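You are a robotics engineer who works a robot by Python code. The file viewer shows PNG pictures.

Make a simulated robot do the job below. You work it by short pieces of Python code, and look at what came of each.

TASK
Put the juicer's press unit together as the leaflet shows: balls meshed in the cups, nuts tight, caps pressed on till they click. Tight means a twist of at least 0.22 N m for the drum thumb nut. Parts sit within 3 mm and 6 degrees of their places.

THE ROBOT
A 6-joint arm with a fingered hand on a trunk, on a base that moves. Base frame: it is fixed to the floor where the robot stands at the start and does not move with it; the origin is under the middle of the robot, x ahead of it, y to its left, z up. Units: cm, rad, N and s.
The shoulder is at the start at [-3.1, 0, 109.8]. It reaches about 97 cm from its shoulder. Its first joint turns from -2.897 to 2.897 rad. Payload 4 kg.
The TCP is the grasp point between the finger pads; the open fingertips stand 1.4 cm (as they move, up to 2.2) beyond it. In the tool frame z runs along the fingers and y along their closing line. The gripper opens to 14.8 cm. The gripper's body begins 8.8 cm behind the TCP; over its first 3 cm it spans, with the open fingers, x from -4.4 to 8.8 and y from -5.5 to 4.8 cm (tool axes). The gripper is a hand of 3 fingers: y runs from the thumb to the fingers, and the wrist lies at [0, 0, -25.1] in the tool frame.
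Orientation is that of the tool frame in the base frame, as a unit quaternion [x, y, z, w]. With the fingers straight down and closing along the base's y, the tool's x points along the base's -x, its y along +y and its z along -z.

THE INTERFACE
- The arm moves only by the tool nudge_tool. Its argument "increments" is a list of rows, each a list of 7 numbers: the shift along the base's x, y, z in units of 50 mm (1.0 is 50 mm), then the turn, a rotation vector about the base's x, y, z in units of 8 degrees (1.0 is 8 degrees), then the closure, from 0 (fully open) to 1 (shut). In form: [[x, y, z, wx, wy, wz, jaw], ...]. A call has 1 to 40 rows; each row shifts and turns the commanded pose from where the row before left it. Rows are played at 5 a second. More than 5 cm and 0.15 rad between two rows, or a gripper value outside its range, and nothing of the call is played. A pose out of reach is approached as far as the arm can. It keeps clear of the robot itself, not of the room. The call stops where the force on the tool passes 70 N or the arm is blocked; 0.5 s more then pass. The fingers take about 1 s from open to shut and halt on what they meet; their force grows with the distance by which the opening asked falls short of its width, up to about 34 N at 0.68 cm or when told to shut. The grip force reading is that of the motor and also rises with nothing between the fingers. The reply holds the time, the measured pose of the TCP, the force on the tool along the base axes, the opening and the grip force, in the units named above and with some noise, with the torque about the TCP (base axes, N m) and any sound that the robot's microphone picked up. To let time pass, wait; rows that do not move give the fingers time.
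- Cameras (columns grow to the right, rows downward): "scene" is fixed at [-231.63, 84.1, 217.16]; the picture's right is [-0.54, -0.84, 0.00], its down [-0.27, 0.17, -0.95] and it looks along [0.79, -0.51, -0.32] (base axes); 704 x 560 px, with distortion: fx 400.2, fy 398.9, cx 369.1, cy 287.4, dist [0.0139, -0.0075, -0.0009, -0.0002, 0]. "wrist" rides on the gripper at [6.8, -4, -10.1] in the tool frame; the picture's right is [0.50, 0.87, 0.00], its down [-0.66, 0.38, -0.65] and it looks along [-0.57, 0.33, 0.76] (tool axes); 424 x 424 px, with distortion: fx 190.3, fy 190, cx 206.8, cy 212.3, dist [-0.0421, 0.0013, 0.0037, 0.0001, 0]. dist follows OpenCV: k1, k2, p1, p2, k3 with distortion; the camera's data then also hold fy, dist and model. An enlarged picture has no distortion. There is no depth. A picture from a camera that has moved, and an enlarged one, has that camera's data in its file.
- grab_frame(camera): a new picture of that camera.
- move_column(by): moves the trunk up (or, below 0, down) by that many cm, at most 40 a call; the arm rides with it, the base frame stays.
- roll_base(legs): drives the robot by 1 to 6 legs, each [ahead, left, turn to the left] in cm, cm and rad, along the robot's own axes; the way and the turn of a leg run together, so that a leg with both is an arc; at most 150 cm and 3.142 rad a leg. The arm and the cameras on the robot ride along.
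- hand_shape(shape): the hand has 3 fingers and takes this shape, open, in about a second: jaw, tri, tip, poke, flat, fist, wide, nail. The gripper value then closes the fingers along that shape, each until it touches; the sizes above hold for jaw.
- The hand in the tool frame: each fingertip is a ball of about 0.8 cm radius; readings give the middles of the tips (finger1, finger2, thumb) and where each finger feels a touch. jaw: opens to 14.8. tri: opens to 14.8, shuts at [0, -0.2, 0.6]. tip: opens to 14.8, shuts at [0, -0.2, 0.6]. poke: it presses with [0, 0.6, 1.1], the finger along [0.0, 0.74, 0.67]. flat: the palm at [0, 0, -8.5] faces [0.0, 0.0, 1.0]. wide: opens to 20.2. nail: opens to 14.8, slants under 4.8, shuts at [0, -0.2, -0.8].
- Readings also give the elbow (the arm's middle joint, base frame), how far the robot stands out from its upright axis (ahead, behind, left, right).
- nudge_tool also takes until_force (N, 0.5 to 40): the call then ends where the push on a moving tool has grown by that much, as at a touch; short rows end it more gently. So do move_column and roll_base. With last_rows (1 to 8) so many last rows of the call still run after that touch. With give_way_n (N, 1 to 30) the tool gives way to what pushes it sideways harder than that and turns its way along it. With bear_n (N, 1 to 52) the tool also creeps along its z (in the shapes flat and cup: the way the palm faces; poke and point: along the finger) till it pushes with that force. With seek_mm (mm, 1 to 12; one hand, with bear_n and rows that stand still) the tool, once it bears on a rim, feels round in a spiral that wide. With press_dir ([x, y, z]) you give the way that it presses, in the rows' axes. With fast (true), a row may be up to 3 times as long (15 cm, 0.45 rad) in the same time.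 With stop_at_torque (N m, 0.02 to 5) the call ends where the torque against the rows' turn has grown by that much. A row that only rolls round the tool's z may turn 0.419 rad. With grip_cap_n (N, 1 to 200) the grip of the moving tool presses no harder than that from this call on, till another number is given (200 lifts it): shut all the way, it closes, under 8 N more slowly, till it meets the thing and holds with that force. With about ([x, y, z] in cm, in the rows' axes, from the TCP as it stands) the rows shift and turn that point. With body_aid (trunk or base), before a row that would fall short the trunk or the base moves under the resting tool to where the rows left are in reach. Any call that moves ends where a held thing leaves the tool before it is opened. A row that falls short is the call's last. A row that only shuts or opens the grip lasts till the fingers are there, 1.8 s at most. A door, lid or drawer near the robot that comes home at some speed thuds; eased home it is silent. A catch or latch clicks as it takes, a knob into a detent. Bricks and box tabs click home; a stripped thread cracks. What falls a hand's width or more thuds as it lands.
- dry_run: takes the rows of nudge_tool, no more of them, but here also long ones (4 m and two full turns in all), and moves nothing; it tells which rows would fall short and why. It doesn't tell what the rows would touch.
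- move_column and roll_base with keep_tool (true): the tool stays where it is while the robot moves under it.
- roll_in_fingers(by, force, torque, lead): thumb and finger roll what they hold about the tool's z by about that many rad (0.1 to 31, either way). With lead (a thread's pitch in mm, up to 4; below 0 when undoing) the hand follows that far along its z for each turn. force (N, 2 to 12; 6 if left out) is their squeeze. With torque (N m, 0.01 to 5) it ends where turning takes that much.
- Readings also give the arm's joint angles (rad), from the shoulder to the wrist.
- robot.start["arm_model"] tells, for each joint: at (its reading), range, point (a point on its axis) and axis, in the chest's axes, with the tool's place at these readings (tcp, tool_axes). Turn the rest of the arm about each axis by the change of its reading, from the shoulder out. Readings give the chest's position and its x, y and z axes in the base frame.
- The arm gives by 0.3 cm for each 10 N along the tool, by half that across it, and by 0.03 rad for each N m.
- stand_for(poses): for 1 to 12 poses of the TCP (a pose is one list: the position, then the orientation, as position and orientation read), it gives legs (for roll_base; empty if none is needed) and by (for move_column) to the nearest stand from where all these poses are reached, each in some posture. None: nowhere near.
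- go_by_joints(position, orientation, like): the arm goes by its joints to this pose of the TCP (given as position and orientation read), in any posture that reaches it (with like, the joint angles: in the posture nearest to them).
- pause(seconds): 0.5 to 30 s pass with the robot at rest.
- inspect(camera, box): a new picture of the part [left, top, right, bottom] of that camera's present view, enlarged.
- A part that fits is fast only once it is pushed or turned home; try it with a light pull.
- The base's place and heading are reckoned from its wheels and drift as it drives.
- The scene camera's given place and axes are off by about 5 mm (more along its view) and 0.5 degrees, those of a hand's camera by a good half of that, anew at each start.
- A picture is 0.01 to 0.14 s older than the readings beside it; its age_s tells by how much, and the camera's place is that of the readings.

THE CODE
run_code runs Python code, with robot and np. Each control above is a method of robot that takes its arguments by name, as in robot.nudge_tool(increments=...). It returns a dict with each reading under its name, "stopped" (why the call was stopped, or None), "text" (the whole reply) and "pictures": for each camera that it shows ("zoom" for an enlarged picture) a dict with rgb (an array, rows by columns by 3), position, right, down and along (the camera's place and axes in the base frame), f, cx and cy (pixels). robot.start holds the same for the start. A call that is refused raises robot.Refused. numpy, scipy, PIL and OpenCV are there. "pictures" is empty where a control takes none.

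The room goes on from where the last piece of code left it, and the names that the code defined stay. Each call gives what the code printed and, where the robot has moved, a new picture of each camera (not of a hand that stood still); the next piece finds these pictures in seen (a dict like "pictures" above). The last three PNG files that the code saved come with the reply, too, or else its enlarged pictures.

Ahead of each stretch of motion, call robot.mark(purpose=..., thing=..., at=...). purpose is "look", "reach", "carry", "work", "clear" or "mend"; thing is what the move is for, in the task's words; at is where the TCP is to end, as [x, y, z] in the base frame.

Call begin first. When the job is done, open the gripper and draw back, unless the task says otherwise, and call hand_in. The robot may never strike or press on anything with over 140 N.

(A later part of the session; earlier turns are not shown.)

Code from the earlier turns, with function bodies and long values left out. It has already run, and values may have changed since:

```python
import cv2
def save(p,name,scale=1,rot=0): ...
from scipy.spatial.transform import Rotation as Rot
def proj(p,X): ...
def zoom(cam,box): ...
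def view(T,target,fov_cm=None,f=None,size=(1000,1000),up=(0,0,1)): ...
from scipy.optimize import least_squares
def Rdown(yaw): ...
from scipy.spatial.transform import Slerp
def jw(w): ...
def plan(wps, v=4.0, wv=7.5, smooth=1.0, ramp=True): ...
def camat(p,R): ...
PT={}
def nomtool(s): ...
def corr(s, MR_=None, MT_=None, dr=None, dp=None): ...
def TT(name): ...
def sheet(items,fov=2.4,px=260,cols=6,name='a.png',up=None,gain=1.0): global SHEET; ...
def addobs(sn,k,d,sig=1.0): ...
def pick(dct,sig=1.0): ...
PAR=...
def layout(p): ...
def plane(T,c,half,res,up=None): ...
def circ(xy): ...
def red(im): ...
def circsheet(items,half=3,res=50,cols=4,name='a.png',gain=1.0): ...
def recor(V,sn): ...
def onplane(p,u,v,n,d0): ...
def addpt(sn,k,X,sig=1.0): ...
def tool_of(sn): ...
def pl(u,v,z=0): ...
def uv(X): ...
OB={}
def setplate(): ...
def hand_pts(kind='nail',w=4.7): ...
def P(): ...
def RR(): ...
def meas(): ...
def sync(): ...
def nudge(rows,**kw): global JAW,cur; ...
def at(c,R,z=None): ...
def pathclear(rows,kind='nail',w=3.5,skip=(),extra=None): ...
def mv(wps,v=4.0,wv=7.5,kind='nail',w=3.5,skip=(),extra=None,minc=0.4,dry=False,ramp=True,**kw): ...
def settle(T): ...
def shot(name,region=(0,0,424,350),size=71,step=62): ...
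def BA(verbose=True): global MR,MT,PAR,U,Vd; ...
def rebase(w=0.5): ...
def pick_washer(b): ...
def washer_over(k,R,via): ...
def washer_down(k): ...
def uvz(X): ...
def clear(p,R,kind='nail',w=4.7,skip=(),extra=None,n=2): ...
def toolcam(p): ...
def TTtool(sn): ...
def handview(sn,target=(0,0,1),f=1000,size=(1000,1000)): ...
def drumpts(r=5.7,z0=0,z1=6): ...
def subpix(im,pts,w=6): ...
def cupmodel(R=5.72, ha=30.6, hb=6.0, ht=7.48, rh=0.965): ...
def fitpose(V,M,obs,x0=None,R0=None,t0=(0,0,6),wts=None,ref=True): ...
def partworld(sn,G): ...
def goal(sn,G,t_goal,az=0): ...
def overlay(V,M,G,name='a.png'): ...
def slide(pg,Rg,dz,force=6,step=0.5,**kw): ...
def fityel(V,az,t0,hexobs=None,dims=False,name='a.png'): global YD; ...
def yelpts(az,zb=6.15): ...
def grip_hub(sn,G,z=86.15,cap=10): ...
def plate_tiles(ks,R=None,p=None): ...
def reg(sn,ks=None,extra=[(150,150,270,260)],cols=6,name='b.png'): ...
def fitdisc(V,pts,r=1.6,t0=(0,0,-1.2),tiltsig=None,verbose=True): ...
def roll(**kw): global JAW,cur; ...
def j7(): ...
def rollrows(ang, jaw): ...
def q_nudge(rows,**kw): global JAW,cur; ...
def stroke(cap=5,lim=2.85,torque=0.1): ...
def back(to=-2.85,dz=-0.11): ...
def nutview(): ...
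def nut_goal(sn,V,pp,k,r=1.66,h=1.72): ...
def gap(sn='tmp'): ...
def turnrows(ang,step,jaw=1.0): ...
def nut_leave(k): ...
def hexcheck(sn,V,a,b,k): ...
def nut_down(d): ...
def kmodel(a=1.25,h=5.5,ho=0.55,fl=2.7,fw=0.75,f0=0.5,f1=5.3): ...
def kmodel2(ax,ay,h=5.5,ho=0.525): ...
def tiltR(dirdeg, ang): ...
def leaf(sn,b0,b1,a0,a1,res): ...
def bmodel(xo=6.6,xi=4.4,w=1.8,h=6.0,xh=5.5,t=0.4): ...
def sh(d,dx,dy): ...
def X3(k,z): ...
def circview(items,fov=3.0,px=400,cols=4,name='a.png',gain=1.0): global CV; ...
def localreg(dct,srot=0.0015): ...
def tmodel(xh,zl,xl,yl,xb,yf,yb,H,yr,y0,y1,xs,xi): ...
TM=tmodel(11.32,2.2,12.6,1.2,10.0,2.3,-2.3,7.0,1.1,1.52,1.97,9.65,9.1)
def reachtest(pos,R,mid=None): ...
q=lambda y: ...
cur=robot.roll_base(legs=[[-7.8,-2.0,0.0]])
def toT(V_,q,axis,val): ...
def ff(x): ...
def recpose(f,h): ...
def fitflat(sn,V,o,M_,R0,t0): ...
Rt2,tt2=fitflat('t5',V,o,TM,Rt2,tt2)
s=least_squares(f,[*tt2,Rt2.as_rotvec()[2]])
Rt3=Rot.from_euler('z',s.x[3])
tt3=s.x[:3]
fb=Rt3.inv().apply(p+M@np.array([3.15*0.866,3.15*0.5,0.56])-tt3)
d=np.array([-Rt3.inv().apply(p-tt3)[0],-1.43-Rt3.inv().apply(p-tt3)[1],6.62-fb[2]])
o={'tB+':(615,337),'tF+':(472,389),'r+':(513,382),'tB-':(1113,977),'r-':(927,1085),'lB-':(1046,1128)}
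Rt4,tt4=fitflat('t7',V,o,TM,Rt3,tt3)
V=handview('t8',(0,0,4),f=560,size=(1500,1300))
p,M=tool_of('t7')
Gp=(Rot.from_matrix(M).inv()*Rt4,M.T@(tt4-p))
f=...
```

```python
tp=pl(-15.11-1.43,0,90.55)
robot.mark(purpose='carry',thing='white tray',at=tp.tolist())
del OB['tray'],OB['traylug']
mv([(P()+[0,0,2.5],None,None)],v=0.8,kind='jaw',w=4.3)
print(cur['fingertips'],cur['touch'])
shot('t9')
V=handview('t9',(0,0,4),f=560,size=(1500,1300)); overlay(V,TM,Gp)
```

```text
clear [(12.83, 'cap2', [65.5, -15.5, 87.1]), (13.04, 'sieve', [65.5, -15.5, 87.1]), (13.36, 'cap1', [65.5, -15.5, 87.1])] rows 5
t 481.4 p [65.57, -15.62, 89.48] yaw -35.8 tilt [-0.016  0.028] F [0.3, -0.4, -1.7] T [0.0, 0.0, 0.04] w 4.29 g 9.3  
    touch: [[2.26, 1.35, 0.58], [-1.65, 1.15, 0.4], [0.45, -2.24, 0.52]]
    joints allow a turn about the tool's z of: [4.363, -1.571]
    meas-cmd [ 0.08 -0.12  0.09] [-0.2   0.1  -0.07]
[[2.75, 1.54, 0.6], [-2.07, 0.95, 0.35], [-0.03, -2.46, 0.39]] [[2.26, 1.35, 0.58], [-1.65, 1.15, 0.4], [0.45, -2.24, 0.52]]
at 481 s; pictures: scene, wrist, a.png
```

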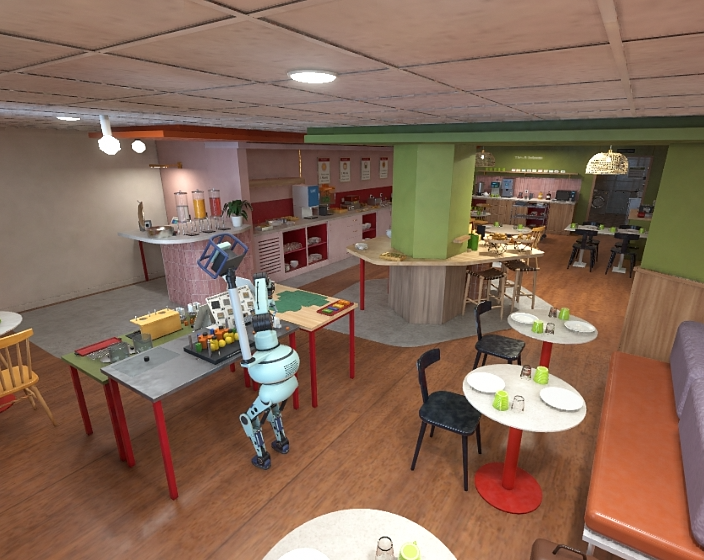

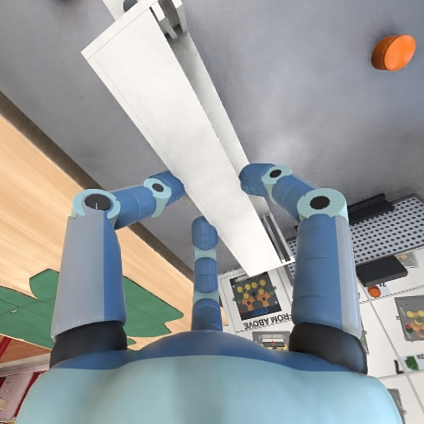

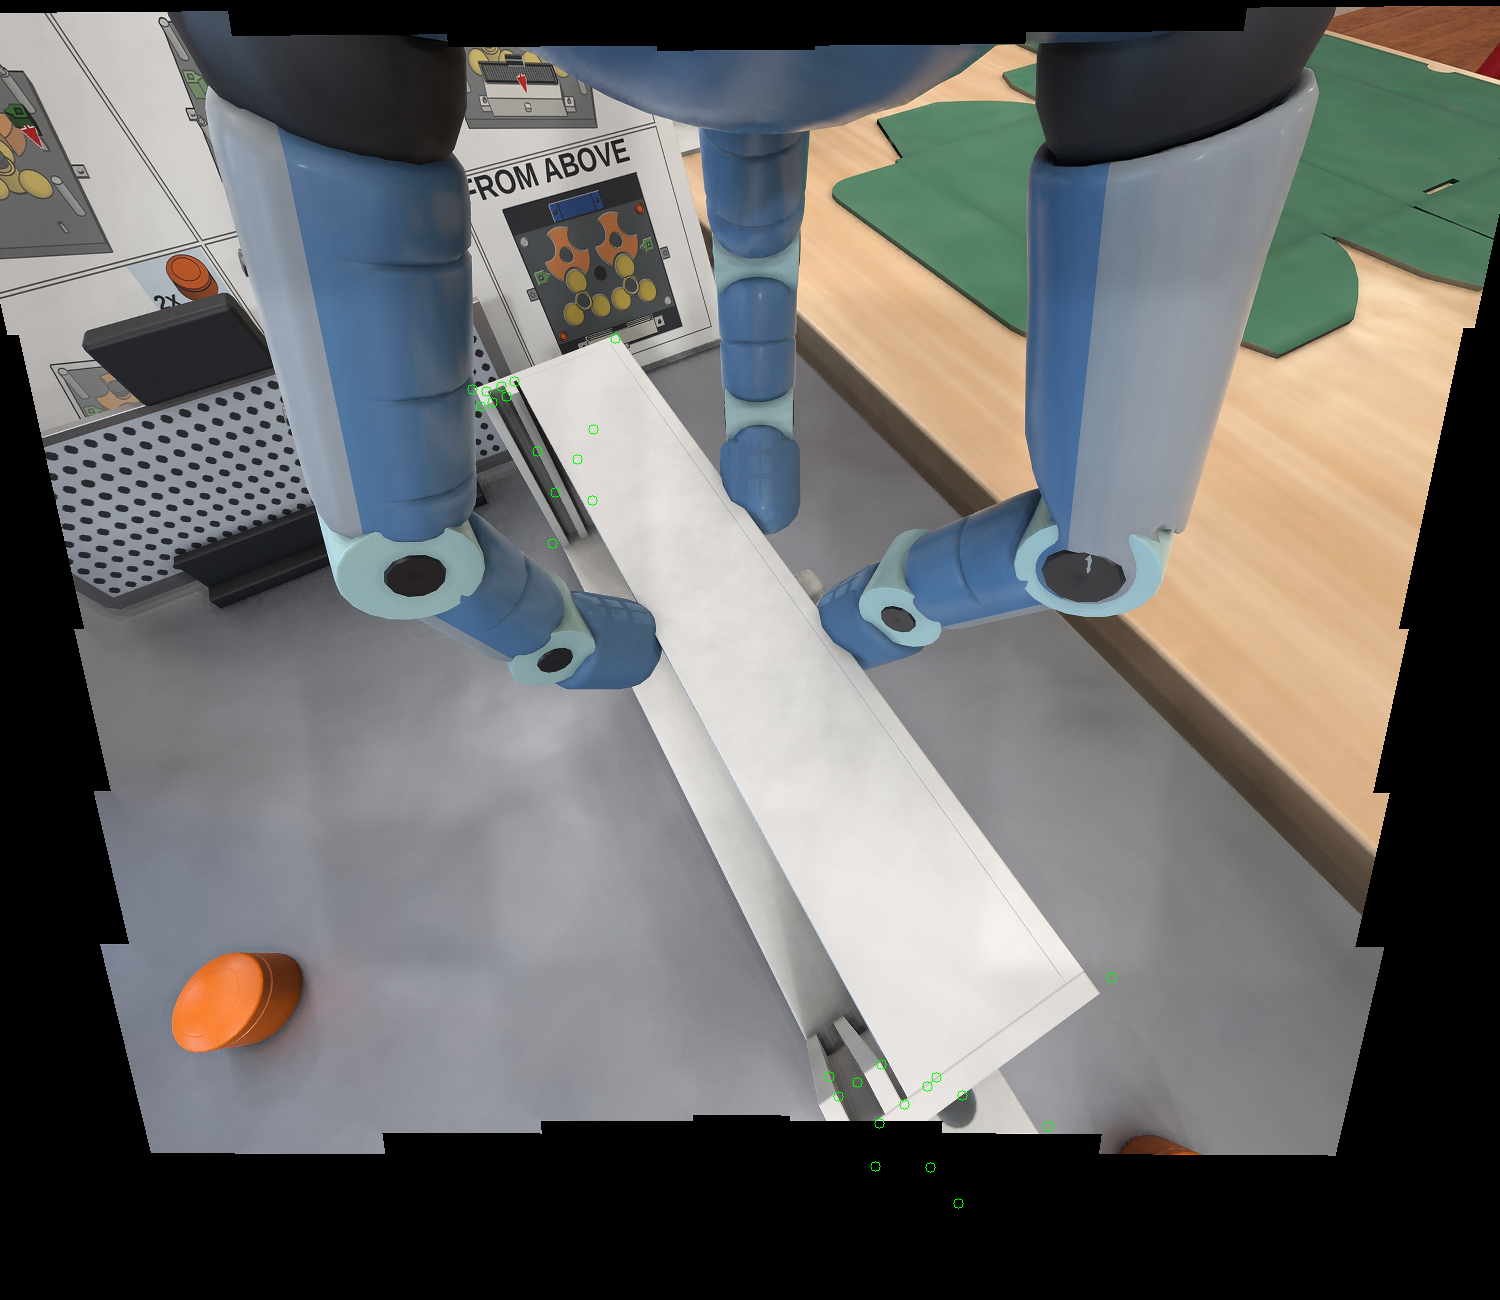

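```python
def fitpl(V,M_,o,lines,G0,pr=True):
    def f(x):
        R=G0[0]*Rot.from_rotvec(x[:3]); e=[]
        for k,q in o.items(): e+=list(proj(V,R.apply(M_[k])+x[3:])-q)
        for a,b,qs in lines:
            A=proj(V,R.apply(a)+x[3:]);B=proj(V,R.apply(b)+x[3:]); n=np.array([-(B-A)[1],(B-A)[0]]); n/=np.linalg.norm(n)
            e+=[(np.array(q)-A)@n for q in qs]
        return np.array(e)
    s=least_squares(f,np.r_[0,0,0,G0[1]]); sd=np.sqrt(np.diag(np.linalg.inv(s.jac.T@s.jac)))*max(1,np.sqrt(np.mean(s.fun**2)))
    if pr: print('rot',np.degrees(s.x[:3]).round(2),np.degrees(sd[:3]).round(2),'t',s.x[3:].round(3),sd[3:].round(3),'res',s.fun.round(1))
    return G0[0]*Rot.from_rotvec(s.x[:3]),s.x[3:]
def edgepts(V,G,a,b,n=12,t0=0.05,t1=0.95,L=14,sign=0,ch=None):
    g=cv2.GaussianBlur(V['rgb'].astype(np.float32).mean(2) if ch is None else V['rgb'][...,ch].astype(np.float32),(0,0),1.0); out=[]
    from scipy.ndimage import map_coordinates as mc
    A=proj(V,G[0].apply(a)+G[1]);B=proj(V,G[0].apply(b)+G[1]); e=(B-A)/np.linalg.norm(B-A); nn=np.array([-e[1],e[0]])
    for t in np.linspace(t0,t1,n):
        c=proj(V,G[0].apply(np.array(a)*(1-t)+np.array(b)*t)+G[1]); s=np.arange(-L,L+.01,0.25)
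        pr=np.mean([mc(g,[(c+k*e)[1]+s*nn[1],(c+k*e)[0]+s*nn[0]],order=1) for k in range(-5,6)],0); d=np.gradient(pr); d=np.abs(d) if sign==0 else d*sign
        out.append(c+s[np.argmax(d)]*nn)
    return out
def drawm(V,G,segs,pts=(),name='a.png'):
    im=V['rgb'].copy()
    for a,b in segs:
        for t in np.linspace(0,1,25):
            q=proj(V,G[0].apply(np.array(a)*(1-t)+np.array(b)*t)+G[1]); cv2.circle(im,(int(round(q[0])),int(round(q[1]))),1,(255,0,0),-1)
    for q in pts: cv2.circle(im,(int(round(q[0])),int(round(q[1]))),4,(0,200,0),1)
    save(im,name)
Lb=([-10,-2.3,7],[10,-2.3,7]);Lr=([-9.65,1.1,7],[9.65,1.1,7]);Lf=([-10,2.3,0.2],[10,2.3,0.2])
o={'tB+':(619,336),'r+':(517,381),'tB-':(1100,993),'r-':(905,1100),'h-':(957,1108)}
G=fitpl(V,TM,o,[(*Lf,[(565,545),(640,705),(720,865),(806,1036)])],Gp)
eb=edgepts(V,G,*Lb,n=4,t0=0.03,t1=0.3,L=8)+edgepts(V,G,*Lb,n=3,t0=0.75,t1=0.95,L=8); ef=edgepts(V,G,*Lf,n=6,t0=0.1,t1=0.5,L=8)+edgepts(V,G,*Lf,n=2,t0=0.8,t1=0.9,L=8)
G=fitpl(V,TM,o,[(*Lf,ef),(*Lb,eb)],Gp)
for f in cur['fingertips']+cur['touch']: print(G[0].inv().apply(np.array(f)-G[1]).round(2))
drawm(V,G,[Lb,Lr,Lf,([-10,-2.3,7],[-10,2.3,7]),([10,-2.3,7],[10,2.3,7]),([10,2.3,7],[10,2.3,0])],eb+ef)
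```

```text
rot [-2.33  0.75 -1.46] [0.21 0.2  0.09] t [0.956 0.477 7.119] [0.018 0.015 0.031] res [-1.4  0.   1.1  1.   2.3  1.1 -0.9 -0.4 -0.2 -2.3  1.  -1.7  0.1  2.5]
rot [-2.39  0.78 -1.54] [0.23 0.24 0.1 ] t [0.952 0.474 7.123] [0.019 0.018 0.036] res [-1.   0.1  1.6  1.1  1.6  1.8 -2.1 -0.1 -0.8 -1.9  0.5  0.2 -0.4 -0.5
 -1.1 -1.2  7.6 -2.4 -0.4 -0.6 -0.5 -0.6 -0.4 -0.2 -0.2]
[-0.11  1.57  6.67]
[ 1.92 -2.84  6.59]
[-2.05 -2.9   6.5 ]
[-0.02  1.06  6.65]
[ 1.87 -2.38  6.58]
[-2.12 -2.37  6.41]
at 481 s; pictures: a.png
```

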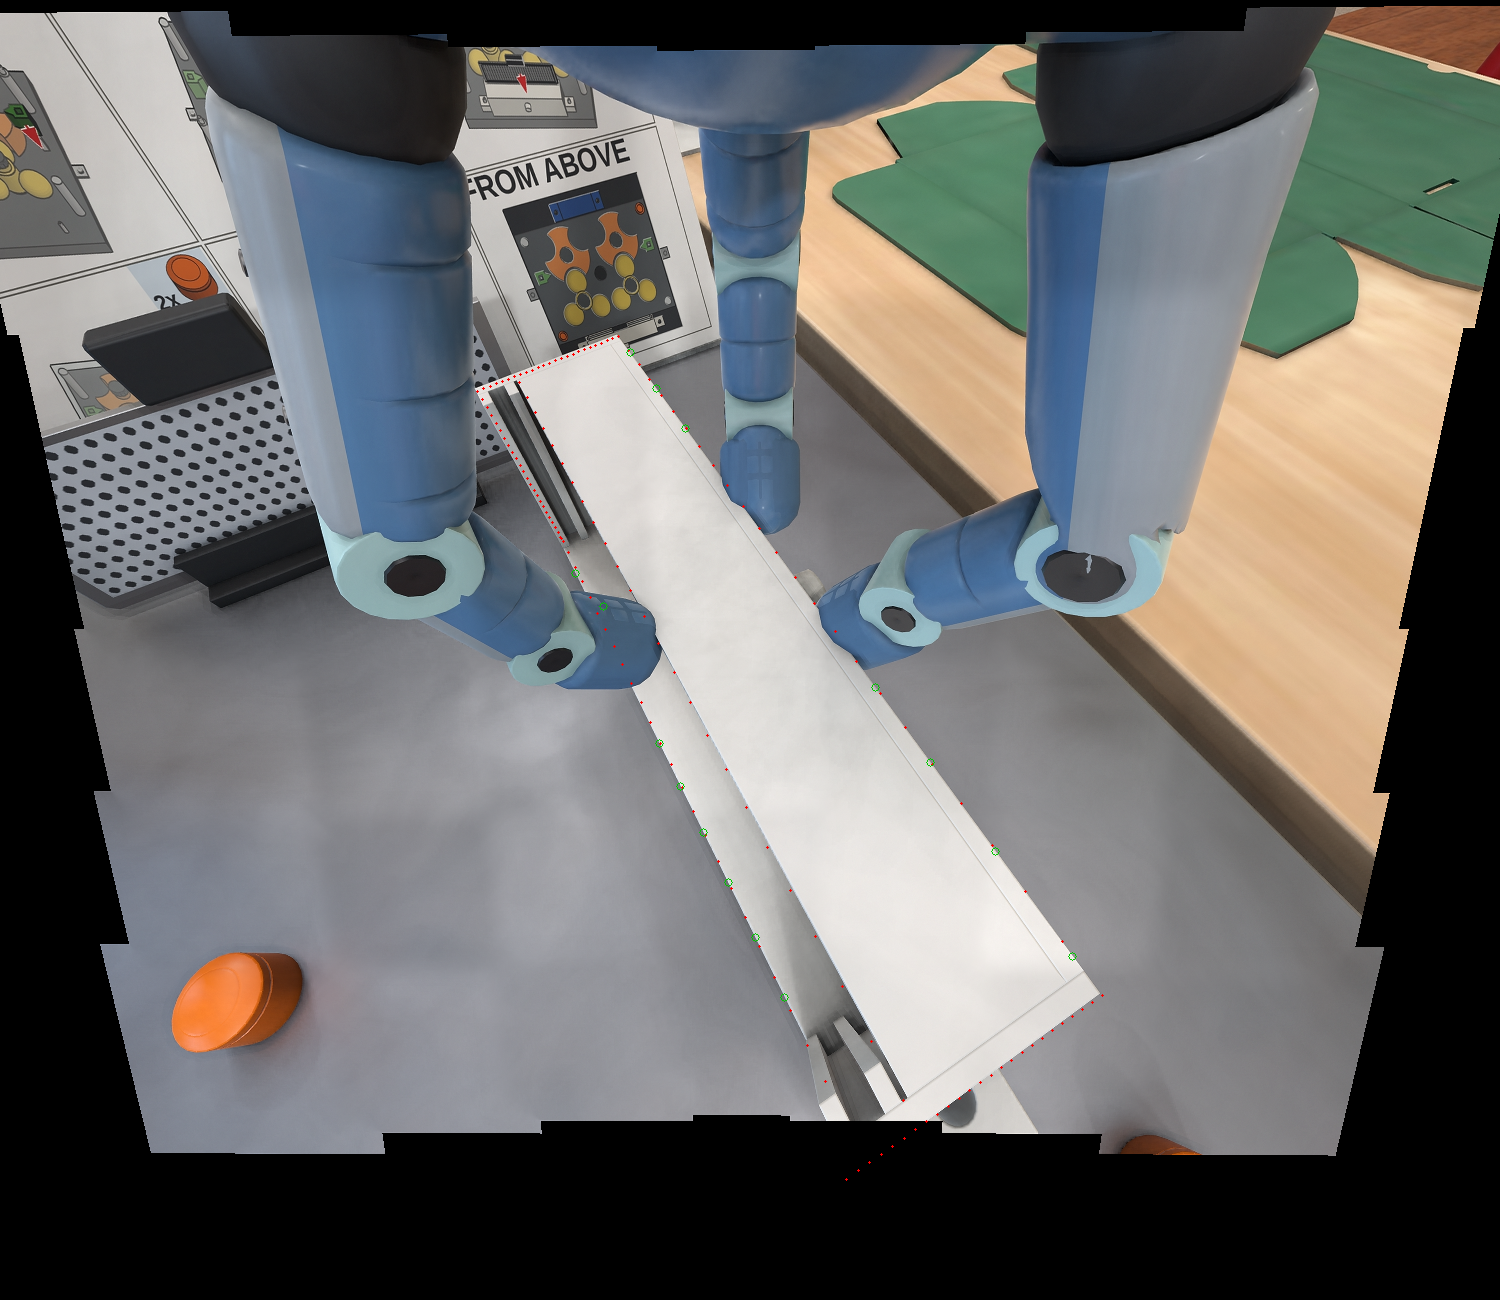

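```python
ctrN=(PT['pinNL']+PT['pinNR'])/2
pg,Rg=goal('t9',G,[ctrN[0],ctrN[1],87.7],az=-90)
tex=np.array([[*(G[0].apply([x,y,z])+G[1]),0.5] for x in np.linspace(-9.5,9.5,14) for y in(-1.8,1.8) for z in(0.5,3.5,6.5)]+[[*(G[0].apply([x,0,1.1])+G[1]),1.3] for x in(-11.4,11.4)])
S=Slerp([0,1],Rot.concatenate([RR(),Rg])); p=P(); u0=uv(pg)[0]
wps=[(pl(-4,-46,92.5),S(0.15),None),(pl(-12,-38,95.5),S(0.72),None),(pl(u0-0.9,-28,96.5),Rg,None),(pl(u0-0.9,-10,96.5),None,None),(pl(u0-0.4,-2.5,96.0),None,None),(pg,Rg,None)]
print(robot.dry_run(increments=plan(wps+[(pg-[0,0,4.9],None,None)],v=4,wv=15))['text'].split('\n')[0])
mv(wps,v=2.1,wv=5,kind='jaw',w=4.3,extra=tex,minc=0.5)
print(cur['fingertips'],cur['touch'])
shot('t10')
V=handview('t10',(0,0,4),f=560,size=(1500,1300)); drawm(V,G,[Lb,Lr,Lf,([-10,-2.3,7],[-10,2.3,7]),([10,-2.3,7],[10,2.3,7]),([10,2.3,7],[10,2.3,0])])
circview([('t10',PT['pinNL'],0.15),('t10',PT['pinNR'],0.15),('t10',X3('postLN',96.38),0.2),('t10',X3('postRN',94.55),0.85),('t10',X3('shRN',93.45),1.66),('t10',X3('shLN',93.45),1.66),('t10',X3('sqR',89.0),0.74),('t10',X3('postRF',96.38),0.2)],gain=1.2,name='b.png')
```

```text
t9 tool [ 65.44 -15.71  89.35] part origin [ 64.841 -14.554  82.264] uv [ -1.545 -47.52 ] az(plate) -0.91 axis tilt deg (U,V) [0.78 2.51]
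delta [-33.43  38.69   5.37] [  2.29  -1.81 -89.09]
would fall short: row 14, 15, 16, 17, 18 (row 14: joint 3 at its end (1 is at the shoulder); short by 2.9 cm and 0.0 rad; the last pose is in reach with the trunk moved by -5.0 cm; with body_aid the robot looks for a place from which the rows are in reach)
clear [(0.94, 'pinNL', [32.1, 23.2, 94.8]), (0.96, 'pinNR', [32.1, 23.2, 94.8]), (1.3, 'postRN', [33.9, 17.5, 96.2])] rows 34
Traceback (most recent call last):
  File "code171", line 7, in <module>
    mv(wps,v=2.1,wv=5,kind='jaw',w=4.3,extra=tex,minc=0.5)
    ~~^^^^^^^^^^^^^^^^^^^^^^^^^^^^^^^^^^^^^^^^^^^^^^^^^^^^
  File "code31", line 15, in mv
    if not t.startswith('every row'): raise Exception(t)
                                      ^^^^^^^^^^^^^^^^^^
Exception: would fall short: row 29, 31 (row 29: joint 3 at its end (1 is at the shoulder); short by 2.1 cm and 0.0 rad; the last pose is in reach with the trunk moved by -5.0 cm; with body_aid the robot looks for a place from which the rows are in reach)
at 481 s; pictures: scene, wrist
```

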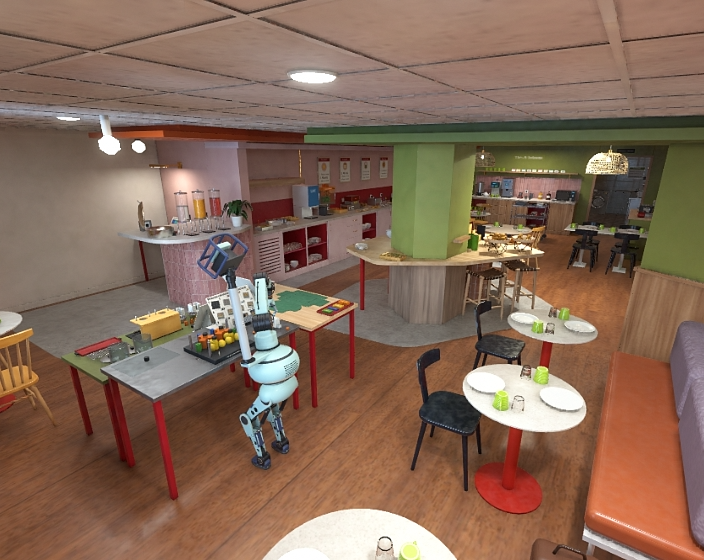

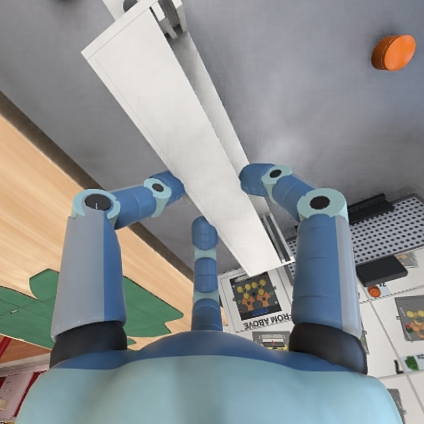

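```python
Pc0,Rc0=P().copy(),RR(); m0=meas()
cur=robot.roll_base(legs=[[-3.8,-3.5,0.0]],keep_tool=True); print(cur['text']); STAND=3; sync(); print(P()-Pc0)
shot('t9b')
V=handview('t9b',(0,0,4),f=560,size=(1500,1300)); drawm(V,G,[Lb,Lr,Lf,([-10,-2.3,7],[-10,2.3,7]),([10,-2.3,7],[10,2.3,7]),([10,2.3,7],[10,2.3,0])])
```

```text
time_s: 483.4
position: [65.6, -15.57, 89.49]
orientation: [0.306, 0.952, 0.012, -0.013]
contact_force: [0.3, -0.2, -0.6]
wrist_torque: [-0.03, -0.01, -0.01]
grip_width: 4.27
grip_force: 9.3
shape: jaw
fingertips: [[2.75, 1.54, 0.6], [-1.93, 0.99, 0.46], [-0.03, -2.46, 0.39]]
touch: [[2.38, 1.3, 0.59], [-1.52, 1.4, 0.45], [0.41, -2.22, 0.5]]
joint angles: [0.757, 0.792, 0.0, 1.234, 0.15, 1.033, -1.368]
elbow: [37.03, -4.26, 129.97]
trunk travel left (down, up): [-25.0, 6.7]
robot x, y, heading: [9.25, 5.26, 0.41]
stands out: [49.4, 29.3, 34.9, 48.4]
chest position: [3.91, 3.01, 110.2]
chest axes: [[0.9058, 0.3948, -0.1542], [-0.3995, 0.9167, 0.0001], [0.1414, 0.0615, 0.988]]
[ 0.11351827 -0.06654203  0.09724616]
at 483 s; pictures: scene, wrist, a.png
```

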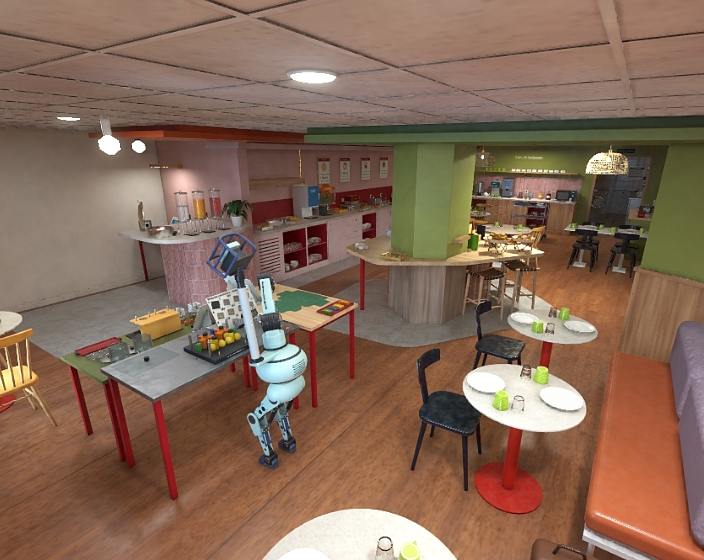

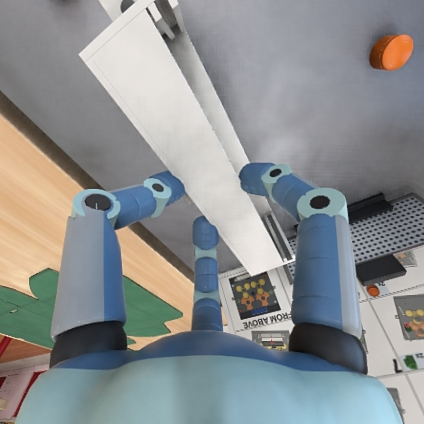

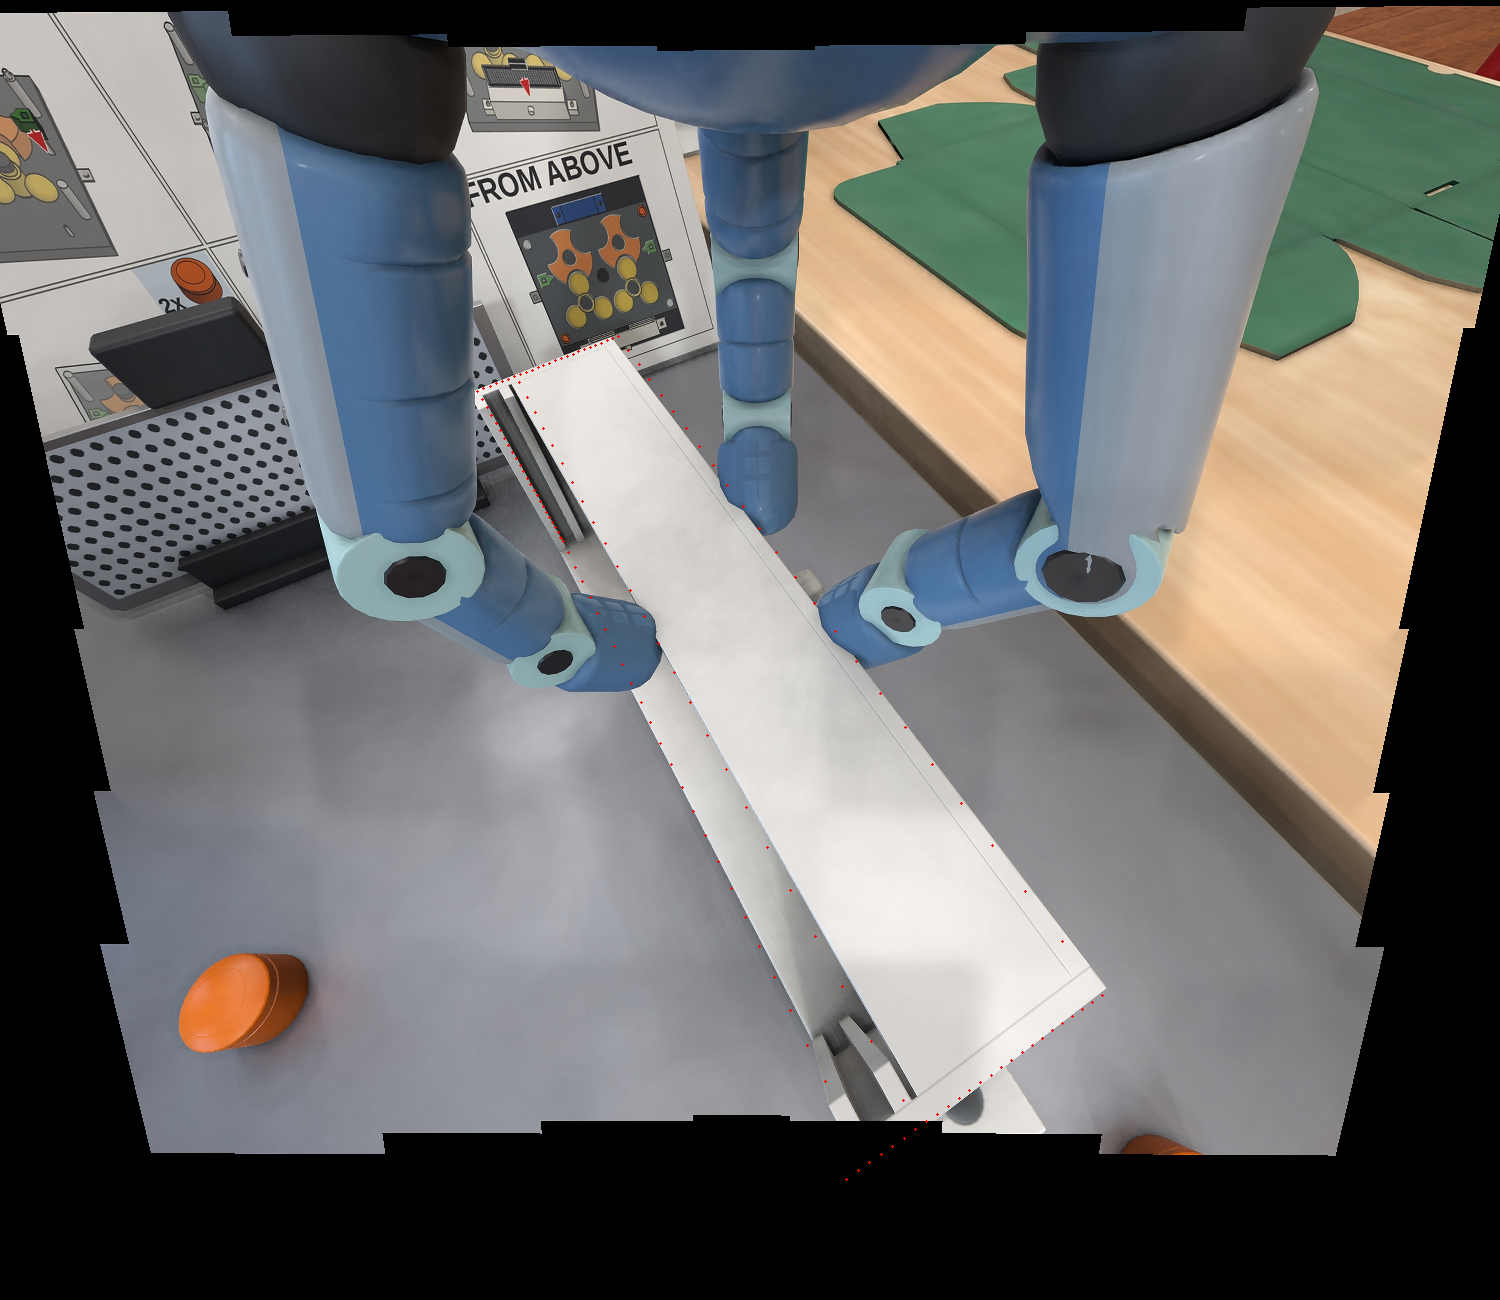

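```python
def fittray(V,G,o):
    G=fitpl(V,TM,o,[],G,pr=False) if False else G
    for L in(12,6):
        ef=edgepts(V,G,*Lf,n=6,t0=0.1,t1=0.5,L=L)+edgepts(V,G,*Lf,n=1,t0=0.9,t1=0.9,L=L)
        eb=edgepts(V,G,*Lb,n=4,t0=0.03,t1=0.3,L=L)+edgepts(V,G,*Lb,n=3,t0=0.75,t1=0.95,L=L)
        G=fitpl(V,TM,o,[(*Lf,ef),(*Lb,eb)],G,pr=L==6)
    for f in cur['fingertips']: print(G[0].inv().apply(np.array(f)-G[1]).round(2))
    return G
TSEG=[Lb,Lr,Lf,([-10,-2.3,7],[-10,2.3,7]),([10,-2.3,7],[10,2.3,7]),([10,2.3,7],[10,2.3,0])]
G=fittray(V,G,{'tB+':(612,339),'r+':(511,385),'tB-':(1106,988),'r-':(915,1097),'h-':(964,1105)})
pg,Rg=goal('t9b',G,[ctrN[0],ctrN[1],87.7],az=-90)
S=Slerp([0,1],Rot.concatenate([RR(),Rg])); p=P(); u0=uv(pg)[0]
wps=[(pl(-4,-46,92.5),S(0.15),None),(pl(-12,-38,95.5),S(0.72),None),(pl(u0-0.9,-28,96.5),Rg,None),(pl(u0-0.9,-10,96.5),None,None),(pl(u0-0.4,-2.5,96.0),None,None),(pg,Rg,None)]
t=robot.dry_run(increments=plan(wps+[(pg-[0,0,4.9],None,None)],v=4,wv=15))['text'].split('\n')[0]; print(t); assert t.startswith('every')
mv(wps,v=2.1,wv=5,kind='jaw',w=4.3,extra=tex,minc=0.5)
print(cur['fingertips'],cur['touch'])
shot('t10')
V=handview('t10',(0,0,4),f=560,size=(1500,1300)); drawm(V,G,TSEG)
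circview([('t10',PT['pinNL'],0.15),('t10',PT['pinNR'],0.15),('t10',X3('postLN',96.38),0.2),('t10',X3('postRN',94.55),0.85),('t10',X3('shRN',93.45),1.66),('t10',X3('shLN',93.45),1.66),('t10',X3('sqR',89.0),0.74),('t10',X3('postRF',96.38),0.2)],gain=1.2,name='b.png')
```

```text
rot [-0.    0.01  0.  ] [0.13 0.13 0.05] t [1.017 0.482 7.149] [0.01  0.01  0.019] res [-0.5 -0.1  1.2  0.7  1.8  0.6 -0.9  0.8 -1.  -2.6  1.   0.7  0.5  0.2
  0.  -0.2 -1.  -0.3 -0.5 -0.3 -0.3  0.5  0.5  0.5]
[-0.04  1.54  6.68]
[ 1.87 -2.77  6.52]
[-2.06 -2.89  6.54]
t9b tool [ 65.43 -15.55  89.37] part origin [ 64.767 -14.336  82.27 ] uv [ -1.525 -47.291] az(plate) 0.17 axis tilt deg (U,V) [0.68 2.17]
delta [-33.44  38.5    5.37] [  1.97  -1.59 -90.17]
every row is in reach
clear [(1.0, 'pinNR', [32.2, 22.9, 94.9]), (1.09, 'pinNL', [32.2, 22.9, 94.9]), (1.46, 'postRN', [41.1, 0.1, 96.5])] rows 34
t 484.7 p [62.09, -14.16, 92.33] yaw -49.6 tilt [-0.     0.038] F [0.8, 0.2, -0.5] T [-0.01, 0.0, -0.02] w 3.78 g 0.1 STOP stopped in row 5: the held thing left the tool; the commanded pose is now the measured one
    joints allow a turn about the tool's z of: [4.014, -1.745]
    stopped in row 5: the held thing left the tool; the commanded pose is now the measured one
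Traceback (most recent call last):
  File "code173", line 16, in <module>
    print(cur['fingertips'],cur['touch'])
                            ~~~^^^^^^^^^
KeyError: 'touch'
at 485 s; pictures: scene, wrist
```

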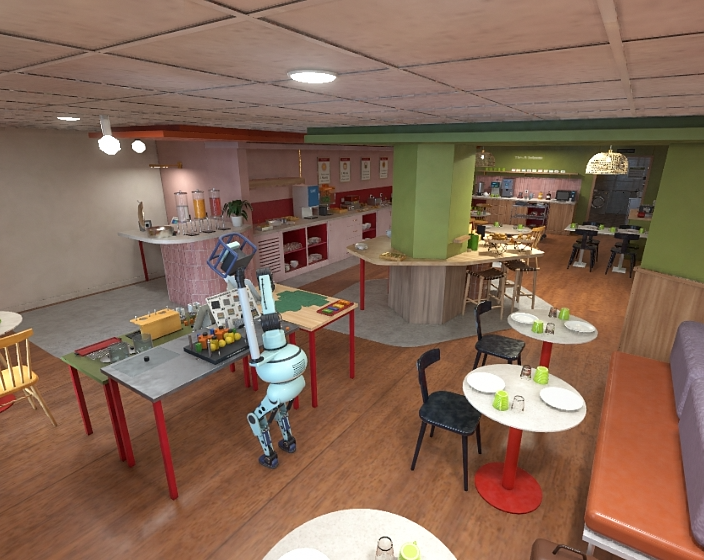

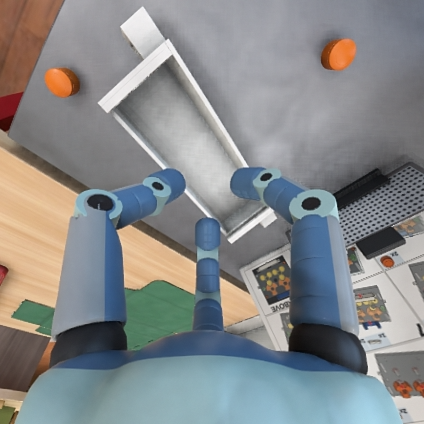

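```python
print(cur['text'])
shot('t11')
V=view(TT('t11'),pl(-2,-50,82),fov_cm=36,size=(1500,1200)); save(V['rgb'],'a.png')
z=zoom('scene',[245,295,315,345]); save(z['rgb'],'b.png')
```

```text
time_s: 484.7
position: [62.09, -14.16, 92.33]
orientation: [0.419, 0.908, 0.017, -0.008]
contact_force: [0.8, 0.2, -0.5]
wrist_torque: [-0.01, 0.0, -0.02]
grip_width: 3.78
grip_force: 0.1
shape: jaw
fingertips: [[2.26, 1.31, 0.56], [-2.32, 1.35, 0.56], [0.06, -2.73, 0.56]]
joint angles: [0.764, 0.646, 0.0, 1.435, 0.175, 0.97, -1.154]
elbow: [34.17, -3.03, 133.97]
joints allow a turn about the tool's z of: [4.014, -1.745]
trunk travel left (down, up): [-25.0, 6.7]
robot x, y, heading: [9.25, 5.25, 0.41]
stands out: [46.0, 29.3, 34.9, 45.8]
chest position: [3.91, 3.0, 110.2]
chest axes: [[0.9058, 0.3948, -0.1542], [-0.3995, 0.9167, 0.0], [0.1414, 0.0616, 0.988]]
stopped in row 5: the held thing left the tool; the commanded pose is now the measured one
at 485 s; pictures: a.png, b.png
```

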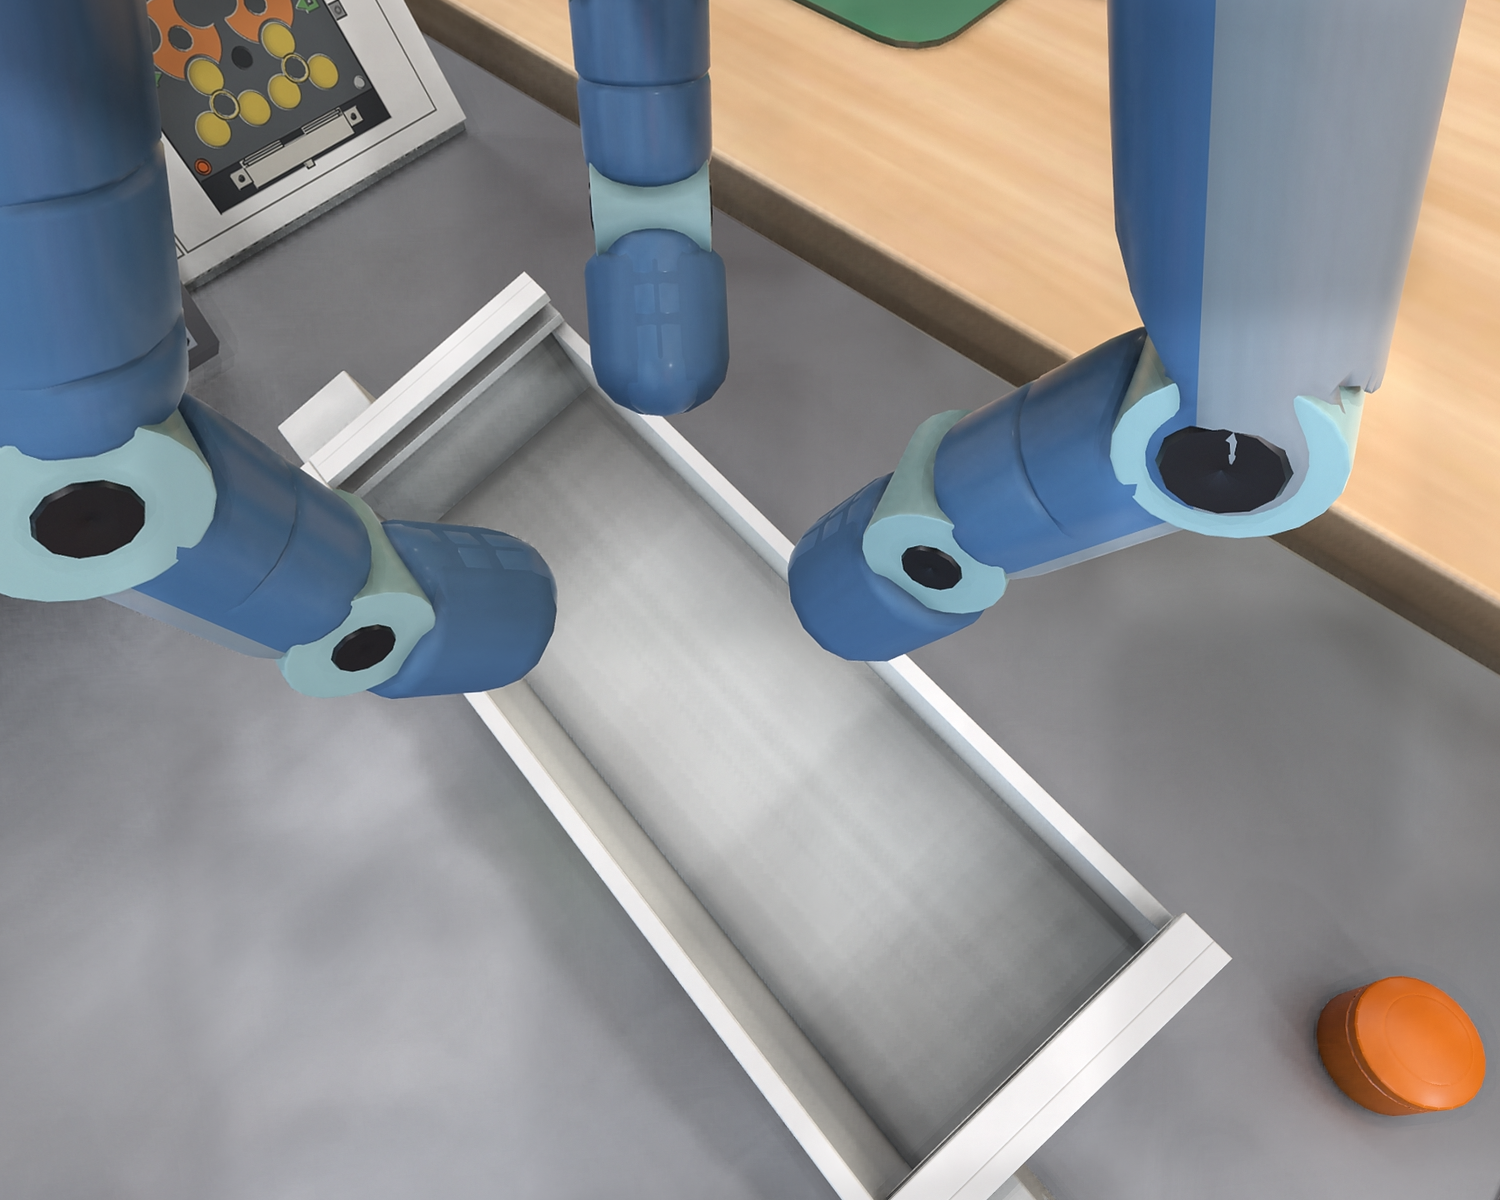

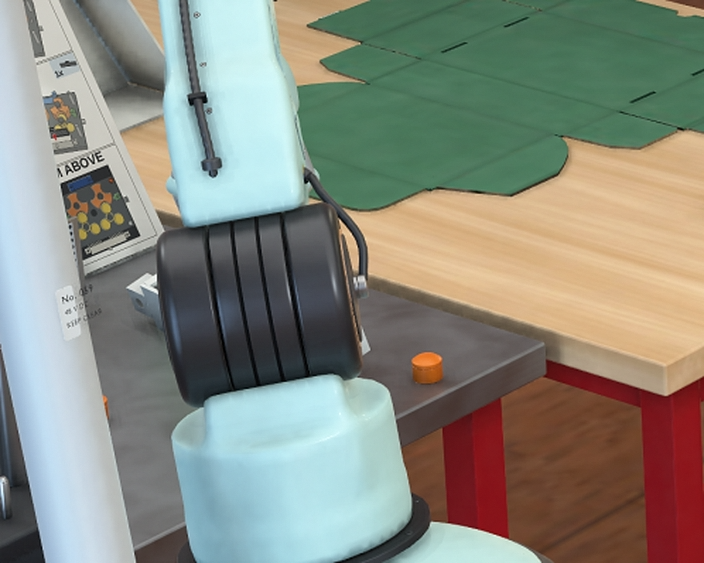

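```python
o={'tF+':(526,271),'iF+':(551,298),'bF+':(300,468),'lF+':(344,371),'lb+':(277,427),'tF-':(1232,958),'iF-':(1185,913)}
R0=Rot.from_euler('z',PAR['th']-0.2)*Rot.from_euler('x',105,degrees=True)
GL=fitpl(V,TM,o,[([-10,2.3,0],[10,2.3,0],[(465,695),(670,947),(873,1198)]),([-9.6,1.1,7],[9.6,1.1,7],[(660,417),(786,536),(905,655),(1170,912)])],(R0,pl(-2,-46,83)))
Rl,tl=GL; print('origin',uvz(tl).round(2),'euler zxy',(Rot.from_euler('z',-PAR['th'])*Rl).as_euler('ZXY',degrees=True))
for n,x in (('bB+',[10,-2.3,0]),('bB-',[-10,-2.3,0]),('tB+',[10,-2.3,7]),('tB-',[-10,-2.3,7]),('roof',[0,1.1,6.83]),('floor',[0,2.3,0])): print(n,uvz(tl+Rl.apply(x)).round(2))
drawm(V,GL,TSEG+[([-9.65,-1.97,0.35],[9.65,-1.97,0.35]),([-9.65,-1.97,6.65],[9.65,-1.97,6.65])])
ims=[];VP=[]
for sn,(R_,t_) in (('t6',(Rt3,tt3)),('t7',(Rt4,tt4))):
    W=view(TT(sn),t_+R_.apply([0,-2.8,3.5]),fov_cm=5,size=(500,500),up=R_.apply([1,0,0])); im=W['rgb'].copy(); VP.append((W,R_,t_))
    for z0,col in((3.5,(255,0,0)),):
      for y in(-2.3,-3.3):
        for a in np.radians(np.arange(0,360,15)):
            q=proj(W,t_+R_.apply([0.7*np.cos(a),y,z0+0.7*np.sin(a)])); cv2.circle(im,(int(q[0]),int(q[1])),1,col,-1)
    ims.append(im)
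ims.append(cv2.resize(leaf('s2',32.5,39.5,10.5,14,100),(1000,500)))
save(np.hstack(ims),'b.png')
```

```text
rot [-31.73   3.87   2.5 ] [0.63 0.15 0.37] t [ 62.137 -11.789  81.808] [0.029 0.034 0.068] res [ 2.   3.1 -0.6 -2.1 -0.8  6.1 -1.8 -2.4 -2.2  0.1 -1.3 -1.6  1.2  0.3
 -6.  -0.5  4.1 -2.4  0.6 -1.3  0.2]
origin [ -2.92 -43.91  81.81] euler zxy [ 0.30816299 73.00951752 -8.26684149]
bB+ [  6.98 -45.9   80.03]
bB- [-12.82 -43.26  79.19]
tB+ [  6.01 -52.53  82.05]
tB- [-13.8  -49.89  81.21]
roof [ -3.87 -50.06  84.83]
floor [ -2.93 -43.24  84.01]
at 485 s; pictures: a.png, b.png
```

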